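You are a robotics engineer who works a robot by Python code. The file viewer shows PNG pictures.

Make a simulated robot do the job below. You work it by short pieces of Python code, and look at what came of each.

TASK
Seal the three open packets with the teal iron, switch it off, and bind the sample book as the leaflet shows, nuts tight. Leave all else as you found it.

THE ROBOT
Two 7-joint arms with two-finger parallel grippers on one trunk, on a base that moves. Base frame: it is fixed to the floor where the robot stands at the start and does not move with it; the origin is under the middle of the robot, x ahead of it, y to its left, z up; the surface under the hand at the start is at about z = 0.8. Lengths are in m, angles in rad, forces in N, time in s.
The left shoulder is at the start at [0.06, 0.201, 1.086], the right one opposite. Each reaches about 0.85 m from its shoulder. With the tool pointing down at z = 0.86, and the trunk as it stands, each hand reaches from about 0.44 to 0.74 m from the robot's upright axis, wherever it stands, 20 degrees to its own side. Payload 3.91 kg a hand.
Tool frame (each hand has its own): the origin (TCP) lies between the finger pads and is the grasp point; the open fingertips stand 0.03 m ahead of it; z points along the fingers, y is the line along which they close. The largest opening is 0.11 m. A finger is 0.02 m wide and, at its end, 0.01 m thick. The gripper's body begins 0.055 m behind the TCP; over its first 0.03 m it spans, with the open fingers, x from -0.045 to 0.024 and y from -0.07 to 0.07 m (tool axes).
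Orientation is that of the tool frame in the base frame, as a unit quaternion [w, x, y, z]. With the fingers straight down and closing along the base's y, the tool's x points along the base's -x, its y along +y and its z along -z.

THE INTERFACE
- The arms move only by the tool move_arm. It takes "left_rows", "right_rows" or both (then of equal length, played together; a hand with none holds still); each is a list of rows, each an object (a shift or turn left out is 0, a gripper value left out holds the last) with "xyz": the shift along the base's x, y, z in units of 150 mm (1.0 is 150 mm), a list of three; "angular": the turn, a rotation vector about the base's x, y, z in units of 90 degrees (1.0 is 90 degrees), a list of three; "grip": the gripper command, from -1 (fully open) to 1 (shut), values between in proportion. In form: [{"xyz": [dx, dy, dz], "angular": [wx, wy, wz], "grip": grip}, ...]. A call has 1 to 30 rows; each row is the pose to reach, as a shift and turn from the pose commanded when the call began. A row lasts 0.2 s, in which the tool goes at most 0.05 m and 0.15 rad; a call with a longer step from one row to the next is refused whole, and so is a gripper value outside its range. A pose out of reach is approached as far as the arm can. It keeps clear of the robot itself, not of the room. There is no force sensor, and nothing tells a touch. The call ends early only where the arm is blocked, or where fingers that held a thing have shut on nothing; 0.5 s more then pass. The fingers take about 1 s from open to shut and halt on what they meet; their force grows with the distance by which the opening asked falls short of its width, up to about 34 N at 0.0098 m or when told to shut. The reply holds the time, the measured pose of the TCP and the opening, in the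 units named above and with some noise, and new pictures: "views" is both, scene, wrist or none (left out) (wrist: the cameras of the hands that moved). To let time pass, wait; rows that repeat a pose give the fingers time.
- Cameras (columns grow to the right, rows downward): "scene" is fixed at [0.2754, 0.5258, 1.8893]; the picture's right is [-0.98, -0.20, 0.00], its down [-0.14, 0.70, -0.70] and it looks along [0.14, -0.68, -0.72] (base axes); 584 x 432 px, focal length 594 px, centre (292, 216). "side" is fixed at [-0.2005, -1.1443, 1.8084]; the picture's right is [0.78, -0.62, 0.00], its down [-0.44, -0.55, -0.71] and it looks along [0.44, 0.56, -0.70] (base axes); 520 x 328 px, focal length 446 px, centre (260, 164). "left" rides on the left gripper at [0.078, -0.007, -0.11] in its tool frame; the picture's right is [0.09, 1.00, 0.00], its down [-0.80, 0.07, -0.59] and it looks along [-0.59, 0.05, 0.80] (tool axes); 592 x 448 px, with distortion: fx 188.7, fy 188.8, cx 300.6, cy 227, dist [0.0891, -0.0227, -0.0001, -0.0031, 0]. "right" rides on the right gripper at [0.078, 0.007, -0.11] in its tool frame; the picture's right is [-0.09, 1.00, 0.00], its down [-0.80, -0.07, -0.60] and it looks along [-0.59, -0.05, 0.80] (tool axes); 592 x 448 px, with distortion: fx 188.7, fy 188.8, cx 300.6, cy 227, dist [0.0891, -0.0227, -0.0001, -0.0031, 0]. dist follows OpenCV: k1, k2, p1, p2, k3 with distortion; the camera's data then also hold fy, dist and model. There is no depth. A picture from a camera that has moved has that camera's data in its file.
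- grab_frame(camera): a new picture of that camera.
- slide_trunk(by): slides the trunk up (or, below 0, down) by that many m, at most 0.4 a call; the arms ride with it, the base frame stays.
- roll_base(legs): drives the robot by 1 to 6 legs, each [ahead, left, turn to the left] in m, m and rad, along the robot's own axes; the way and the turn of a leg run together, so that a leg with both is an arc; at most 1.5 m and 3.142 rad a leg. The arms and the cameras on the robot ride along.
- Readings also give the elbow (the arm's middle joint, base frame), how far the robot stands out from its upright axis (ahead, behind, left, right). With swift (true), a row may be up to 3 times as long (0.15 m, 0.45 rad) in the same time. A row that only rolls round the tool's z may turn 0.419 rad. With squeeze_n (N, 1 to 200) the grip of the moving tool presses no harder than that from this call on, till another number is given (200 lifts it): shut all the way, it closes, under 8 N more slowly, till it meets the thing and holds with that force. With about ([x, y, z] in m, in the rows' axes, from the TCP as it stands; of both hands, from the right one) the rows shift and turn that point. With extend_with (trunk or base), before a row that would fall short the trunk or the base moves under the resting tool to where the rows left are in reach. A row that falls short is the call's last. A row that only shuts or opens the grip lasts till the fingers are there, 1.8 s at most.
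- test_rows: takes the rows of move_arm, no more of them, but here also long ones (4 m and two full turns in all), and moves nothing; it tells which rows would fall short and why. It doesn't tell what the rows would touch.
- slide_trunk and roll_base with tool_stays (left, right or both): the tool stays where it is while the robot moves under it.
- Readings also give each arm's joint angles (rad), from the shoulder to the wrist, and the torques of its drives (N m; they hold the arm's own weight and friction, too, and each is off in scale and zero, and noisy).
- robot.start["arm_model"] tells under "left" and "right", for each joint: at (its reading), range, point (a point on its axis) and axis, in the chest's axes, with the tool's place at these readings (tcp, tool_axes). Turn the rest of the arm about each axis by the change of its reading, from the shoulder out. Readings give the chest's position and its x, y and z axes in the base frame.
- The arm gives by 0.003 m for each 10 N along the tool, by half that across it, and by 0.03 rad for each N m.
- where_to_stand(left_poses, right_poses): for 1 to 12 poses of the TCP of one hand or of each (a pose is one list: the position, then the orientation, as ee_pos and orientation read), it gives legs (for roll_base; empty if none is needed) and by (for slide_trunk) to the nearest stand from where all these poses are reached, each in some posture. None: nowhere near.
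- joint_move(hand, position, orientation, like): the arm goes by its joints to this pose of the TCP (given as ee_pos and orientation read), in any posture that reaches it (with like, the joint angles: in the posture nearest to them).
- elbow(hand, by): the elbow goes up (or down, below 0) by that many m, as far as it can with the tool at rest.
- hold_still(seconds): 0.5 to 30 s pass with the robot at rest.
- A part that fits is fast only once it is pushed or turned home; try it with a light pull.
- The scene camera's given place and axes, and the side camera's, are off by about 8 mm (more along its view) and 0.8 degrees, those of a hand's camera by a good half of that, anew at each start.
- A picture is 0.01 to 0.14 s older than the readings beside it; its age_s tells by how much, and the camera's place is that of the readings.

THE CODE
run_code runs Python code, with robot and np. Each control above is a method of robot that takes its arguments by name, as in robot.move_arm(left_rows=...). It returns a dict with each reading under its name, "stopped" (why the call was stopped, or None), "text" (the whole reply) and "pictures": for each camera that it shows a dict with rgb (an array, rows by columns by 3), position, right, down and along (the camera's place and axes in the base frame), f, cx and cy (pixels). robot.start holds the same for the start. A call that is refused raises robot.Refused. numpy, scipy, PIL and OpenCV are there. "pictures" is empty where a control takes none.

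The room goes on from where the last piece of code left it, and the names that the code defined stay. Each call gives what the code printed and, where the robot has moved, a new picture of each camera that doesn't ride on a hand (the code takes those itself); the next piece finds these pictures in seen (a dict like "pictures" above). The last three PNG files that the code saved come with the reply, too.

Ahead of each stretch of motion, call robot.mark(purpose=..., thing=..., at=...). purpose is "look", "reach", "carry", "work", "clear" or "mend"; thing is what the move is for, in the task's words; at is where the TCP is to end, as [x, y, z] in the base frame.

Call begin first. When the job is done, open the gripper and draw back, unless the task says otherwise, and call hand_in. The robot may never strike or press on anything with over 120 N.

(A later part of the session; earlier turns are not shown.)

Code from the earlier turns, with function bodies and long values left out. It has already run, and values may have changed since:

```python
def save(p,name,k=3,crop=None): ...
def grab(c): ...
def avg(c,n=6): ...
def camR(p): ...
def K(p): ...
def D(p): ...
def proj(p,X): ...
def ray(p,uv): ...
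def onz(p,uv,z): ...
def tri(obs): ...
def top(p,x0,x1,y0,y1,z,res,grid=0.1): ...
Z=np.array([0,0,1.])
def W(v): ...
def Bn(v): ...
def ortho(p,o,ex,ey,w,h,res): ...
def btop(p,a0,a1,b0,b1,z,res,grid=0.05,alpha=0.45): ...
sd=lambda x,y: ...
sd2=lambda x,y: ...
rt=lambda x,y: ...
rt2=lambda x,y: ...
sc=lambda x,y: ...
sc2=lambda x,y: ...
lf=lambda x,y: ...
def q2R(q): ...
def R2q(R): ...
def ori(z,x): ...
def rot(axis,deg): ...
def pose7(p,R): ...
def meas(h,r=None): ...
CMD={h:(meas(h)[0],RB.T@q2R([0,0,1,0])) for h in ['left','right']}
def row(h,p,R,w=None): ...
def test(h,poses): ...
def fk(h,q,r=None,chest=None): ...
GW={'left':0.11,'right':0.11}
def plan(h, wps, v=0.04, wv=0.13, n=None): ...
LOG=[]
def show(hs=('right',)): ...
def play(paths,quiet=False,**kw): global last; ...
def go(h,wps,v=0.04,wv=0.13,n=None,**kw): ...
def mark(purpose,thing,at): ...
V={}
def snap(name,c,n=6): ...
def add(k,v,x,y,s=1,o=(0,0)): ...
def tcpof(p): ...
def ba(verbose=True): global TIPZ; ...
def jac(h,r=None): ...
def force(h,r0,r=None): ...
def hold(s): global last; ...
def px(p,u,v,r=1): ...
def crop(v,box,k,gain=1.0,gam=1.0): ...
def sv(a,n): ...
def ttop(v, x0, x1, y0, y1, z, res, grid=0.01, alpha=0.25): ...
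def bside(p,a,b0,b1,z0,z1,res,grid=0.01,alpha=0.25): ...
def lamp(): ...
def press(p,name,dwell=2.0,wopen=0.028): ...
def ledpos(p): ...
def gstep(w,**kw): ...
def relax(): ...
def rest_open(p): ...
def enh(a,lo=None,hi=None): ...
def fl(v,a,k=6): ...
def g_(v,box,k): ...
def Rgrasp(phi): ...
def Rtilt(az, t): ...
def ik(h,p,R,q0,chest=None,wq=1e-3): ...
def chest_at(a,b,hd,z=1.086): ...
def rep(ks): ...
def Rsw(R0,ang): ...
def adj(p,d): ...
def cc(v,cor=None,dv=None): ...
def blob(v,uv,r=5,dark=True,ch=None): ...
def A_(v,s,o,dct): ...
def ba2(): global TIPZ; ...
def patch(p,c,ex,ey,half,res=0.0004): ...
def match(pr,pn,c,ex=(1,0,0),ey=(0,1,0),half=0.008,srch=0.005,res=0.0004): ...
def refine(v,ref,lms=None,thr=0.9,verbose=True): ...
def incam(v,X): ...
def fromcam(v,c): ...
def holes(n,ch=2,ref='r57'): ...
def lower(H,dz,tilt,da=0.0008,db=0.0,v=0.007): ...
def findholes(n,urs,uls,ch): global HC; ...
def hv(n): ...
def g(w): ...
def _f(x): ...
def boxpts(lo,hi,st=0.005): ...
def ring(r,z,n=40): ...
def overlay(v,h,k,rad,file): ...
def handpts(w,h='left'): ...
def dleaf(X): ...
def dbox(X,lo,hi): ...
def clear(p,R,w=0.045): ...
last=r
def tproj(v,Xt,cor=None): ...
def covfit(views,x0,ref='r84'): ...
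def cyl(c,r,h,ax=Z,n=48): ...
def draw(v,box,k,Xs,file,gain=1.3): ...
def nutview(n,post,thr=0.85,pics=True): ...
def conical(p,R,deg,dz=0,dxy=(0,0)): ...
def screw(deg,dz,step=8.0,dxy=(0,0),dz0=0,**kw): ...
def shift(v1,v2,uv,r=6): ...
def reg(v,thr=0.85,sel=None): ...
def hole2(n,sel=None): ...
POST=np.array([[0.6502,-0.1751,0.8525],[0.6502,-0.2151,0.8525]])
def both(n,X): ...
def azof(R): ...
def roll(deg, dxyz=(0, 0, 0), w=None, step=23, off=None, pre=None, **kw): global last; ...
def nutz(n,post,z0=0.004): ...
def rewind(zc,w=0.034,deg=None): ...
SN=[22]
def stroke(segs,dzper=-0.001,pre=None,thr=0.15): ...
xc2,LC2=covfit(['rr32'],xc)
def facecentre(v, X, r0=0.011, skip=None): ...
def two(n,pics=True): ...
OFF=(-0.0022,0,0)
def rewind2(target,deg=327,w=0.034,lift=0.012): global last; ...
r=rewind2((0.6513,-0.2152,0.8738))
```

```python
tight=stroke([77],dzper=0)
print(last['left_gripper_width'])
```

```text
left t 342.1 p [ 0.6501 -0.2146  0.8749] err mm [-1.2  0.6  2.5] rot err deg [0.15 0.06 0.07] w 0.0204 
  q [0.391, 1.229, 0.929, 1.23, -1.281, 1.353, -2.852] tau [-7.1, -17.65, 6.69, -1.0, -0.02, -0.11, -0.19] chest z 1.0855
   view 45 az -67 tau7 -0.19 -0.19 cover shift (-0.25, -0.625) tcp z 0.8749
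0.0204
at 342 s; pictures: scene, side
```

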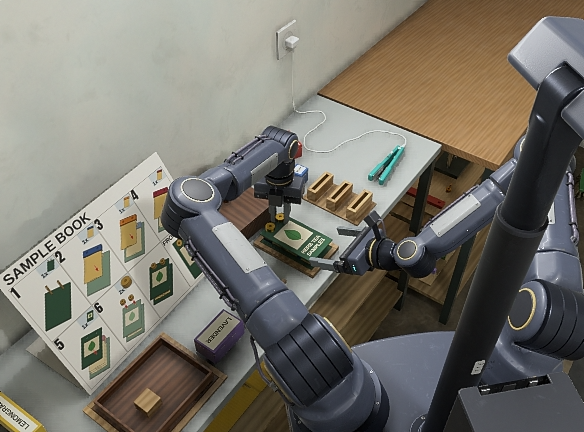

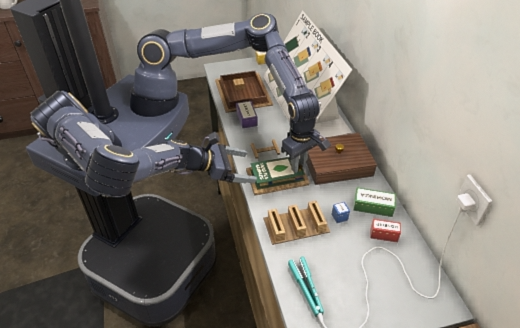

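```python
p,R=CMD['left']
mark('clear','second brass nut',p+[-0.03,0.05,0.12])
play({'left':[(p,R,0.036),(p+[0,0,0.02],R,0.036),(p+[0,0,0.045],R,0.07),(p+[0,0.003,0.06],R,0.11)]})
snap('l46','left',12);snap('rr46','right',16)
nutz('46',POST[0],0.0025);nutz('46',POST[1],0.0027)
sv(crop('rr46',(260,80,355,135),12,1.2),'a.png');save(V['l46'],'b.png',2);sv(crop('l46',(250,130,390,240),8,1.2),'c.png')
xc3,_=covfit(['rr46'],xc2);covfit(['l46'],xc2)
```

```text
left t 344.0 p [ 0.6494 -0.2117  0.9317] err mm [-1.9  0.5 -0.7] rot err deg [-0.17  0.19  0.07] w 0.1097 
  q [0.387, 1.14, 0.995, 1.241, -1.23, 1.438, -2.861] tau [-6.77, -16.51, 6.01, -1.59, -0.08, -0.12, 0.05] chest z 1.0872
rr46 [286.7403 105.6439] b,z mm [-0.56  2.6 ]
rr46 [320.2244 102.1293] b,z mm [-0.64  2.77]
['rr46'] 6 [ 0.6517 -0.196   0.8404] [ 0.12  0.14 -0.35] rms 0.23
['l46'] 6 [ 0.6479 -0.1959  0.8391] [ 2.35 -0.11 -0.57] rms 0.19
at 344 s; pictures: scene, side, a.png, b.png, c.png
```

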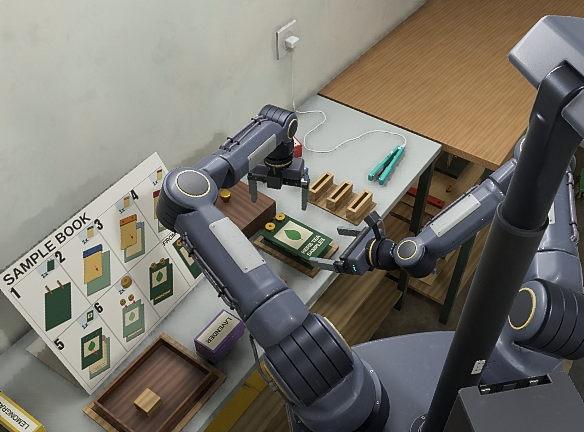

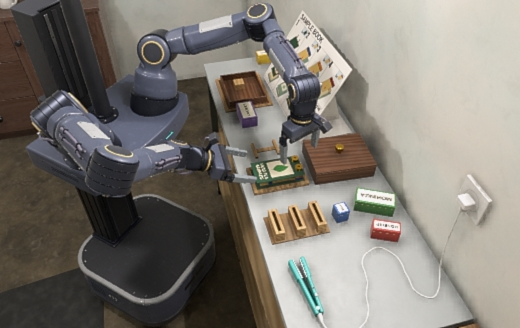

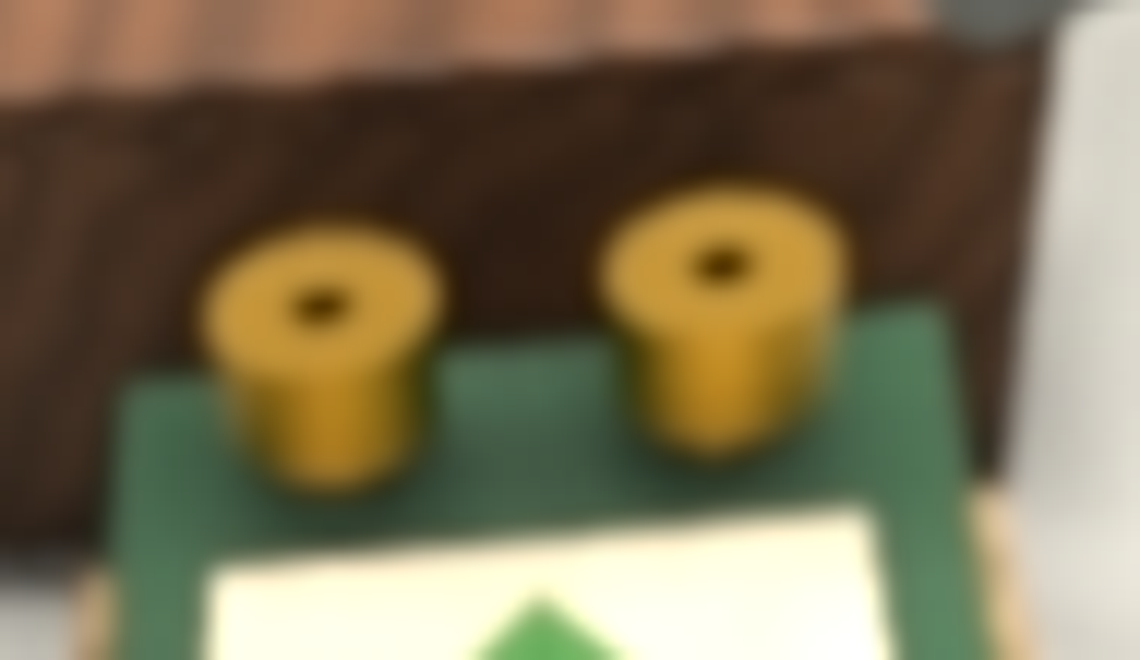

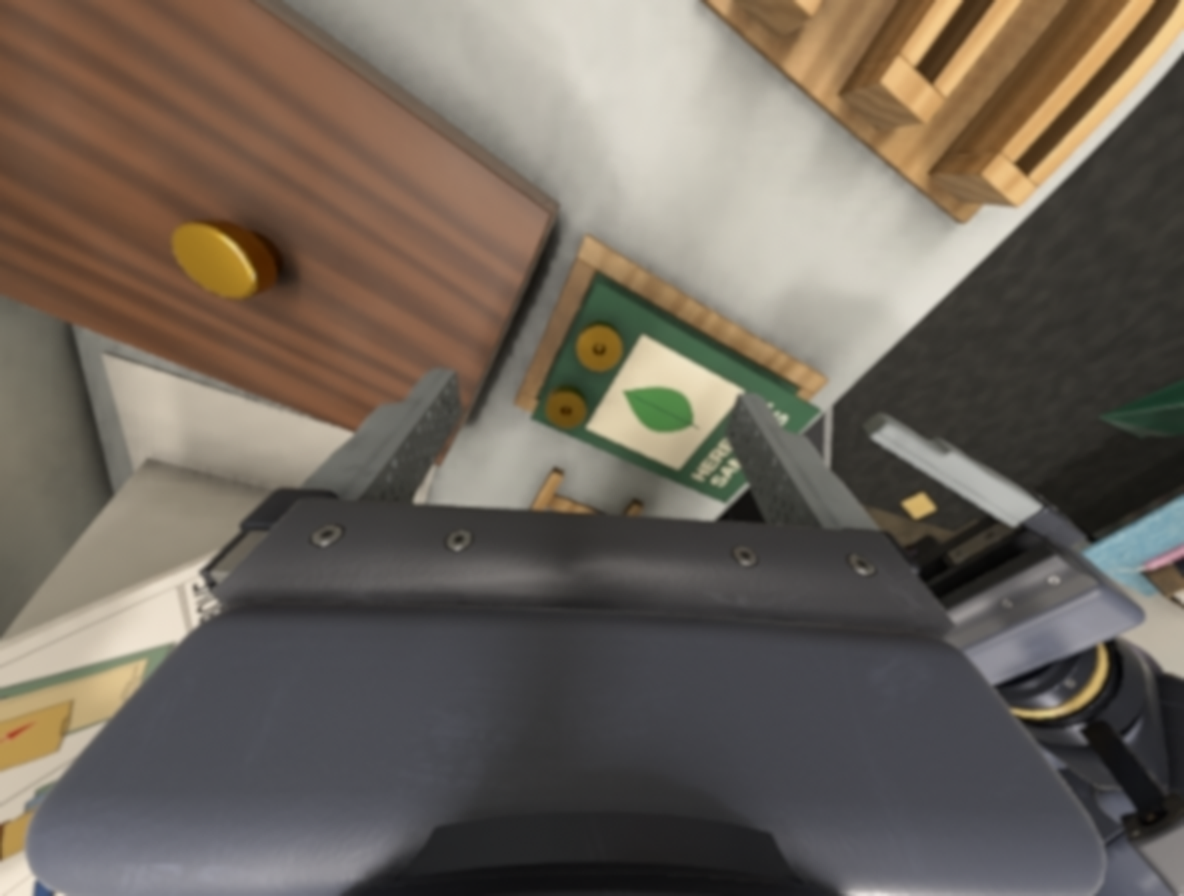

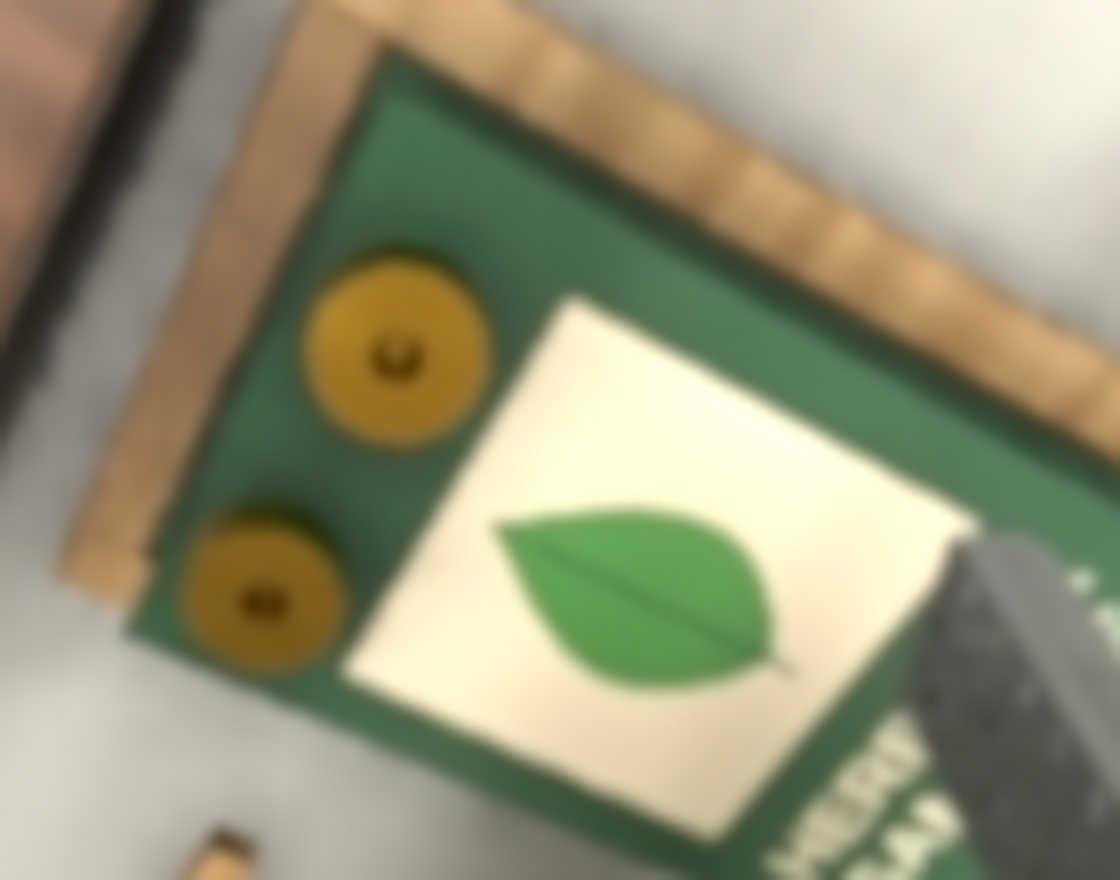

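```python
wl=[((0.53,-0.03,1.02),Rtilt(-45,0),0.11)];pr_,Rr_=CMD['right'];wr=[(pr_+[-0.07,-0.03,0.05],Rr_,0.11)]
r1=test('left',[w[:2] for w in wl]);r2=test('right',[w[:2] for w in wr])
mark('clear','sample book',wl[0][0])
play({'left':plan('left',wl,n=7),'right':plan('right',wr,n=7)})
snap('sceneF','scene',12);snap('sideF','side',12);snap('rF','right',12)
sv(np.vstack([np.hstack([crop(v_,(0,60,450,432),1.5) for v_ in ('scene0','sceneF')])]),'a.png')
sv(np.hstack([crop(v_,(190,0,500,328),2) for v_ in ('side0','sideF')]),'b.png')
save(V['rF'],'c.png',2)
```

```text
every row is in reach
every row is in reach
left t 346.5 p [ 0.5252 -0.0298  1.0174] err mm [-4.8  0.2 -2.6] rot err deg [ 0.13  0.09 -0.02] w 0.1097 
  q [0.904, 0.543, 1.319, 2.046, -0.894, 1.288, -2.328] tau [-3.33, -9.88, 4.85, -3.47, -0.06, -0.12, -0.03] chest z 1.0865
right t 346.5 p [ 0.406  -0.2257  0.93  ] err mm [-0.7 -3.3 -0.6] rot err deg [-0.08  0.27 -0.24] w 0.1093 
  q [0.501, 1.007, 0.675, 2.368, -0.157, -0.766, 2.075] tau [-3.37, -11.72, 4.38, 0.76, -0.71, -0.4, 0.1] chest z 1.0865
at 347 s; pictures: scene, side, a.png, b.png, c.png
```

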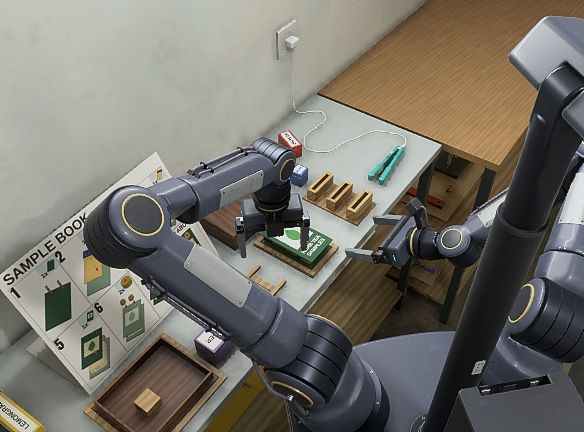

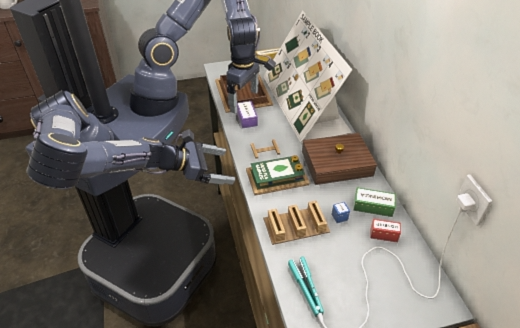

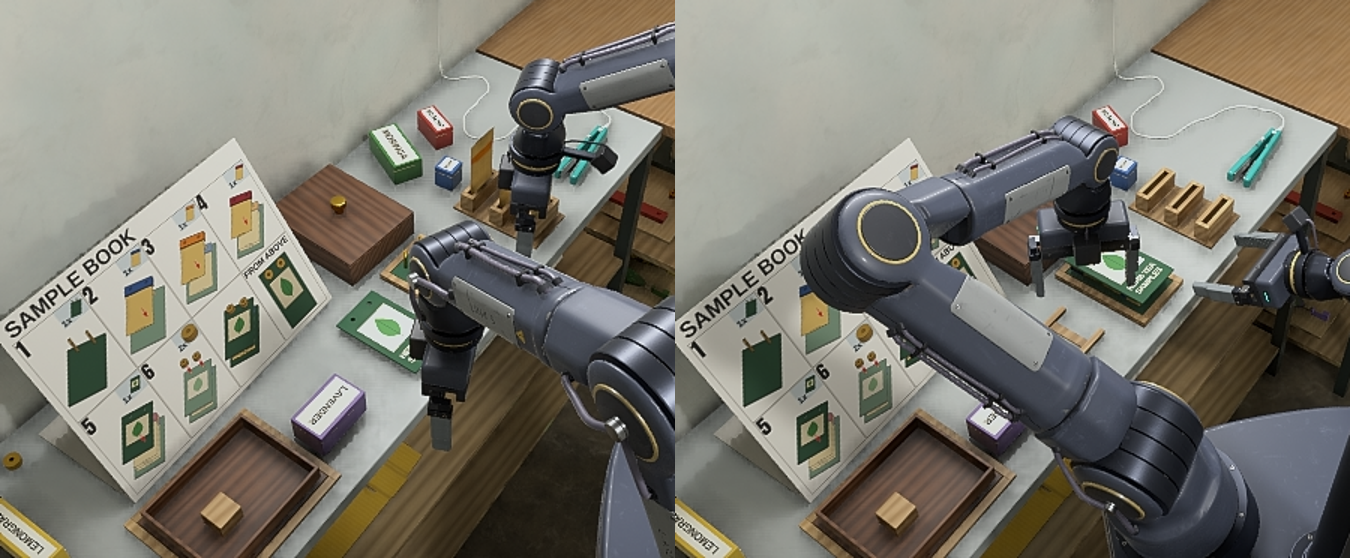

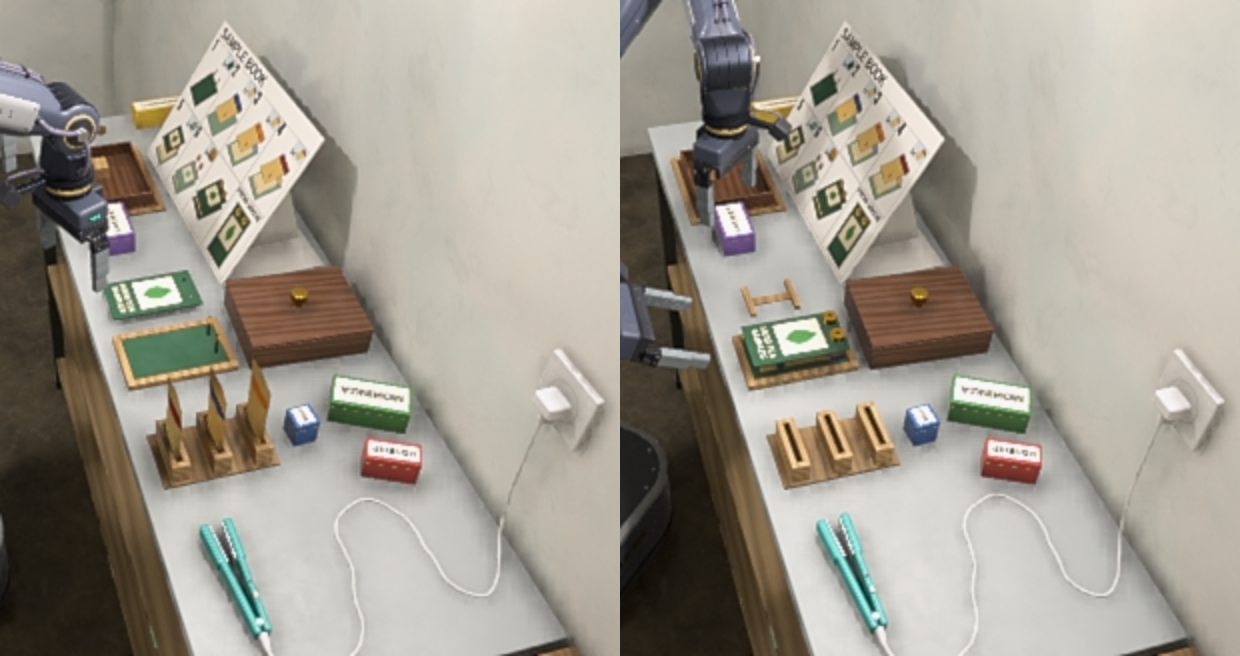

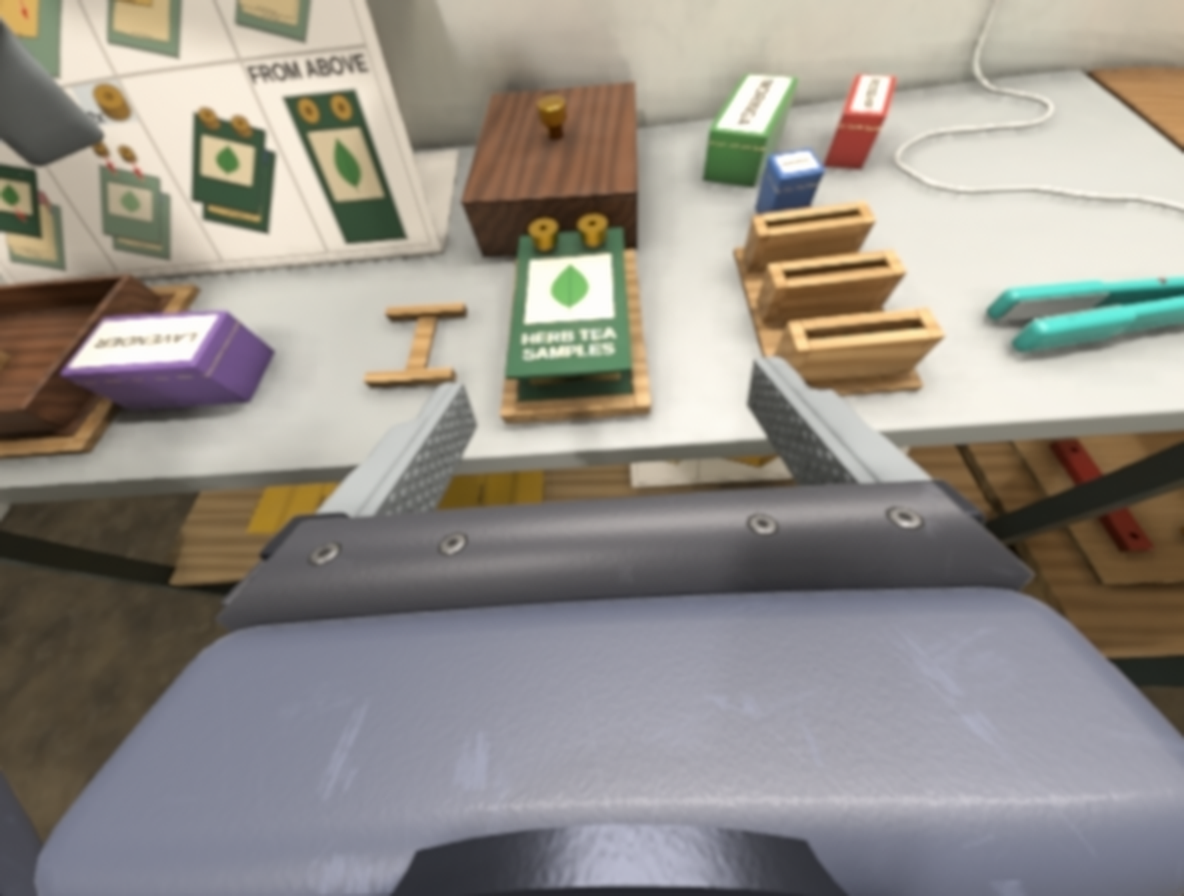

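Request:
hand_in()

```text
Handed in.
```

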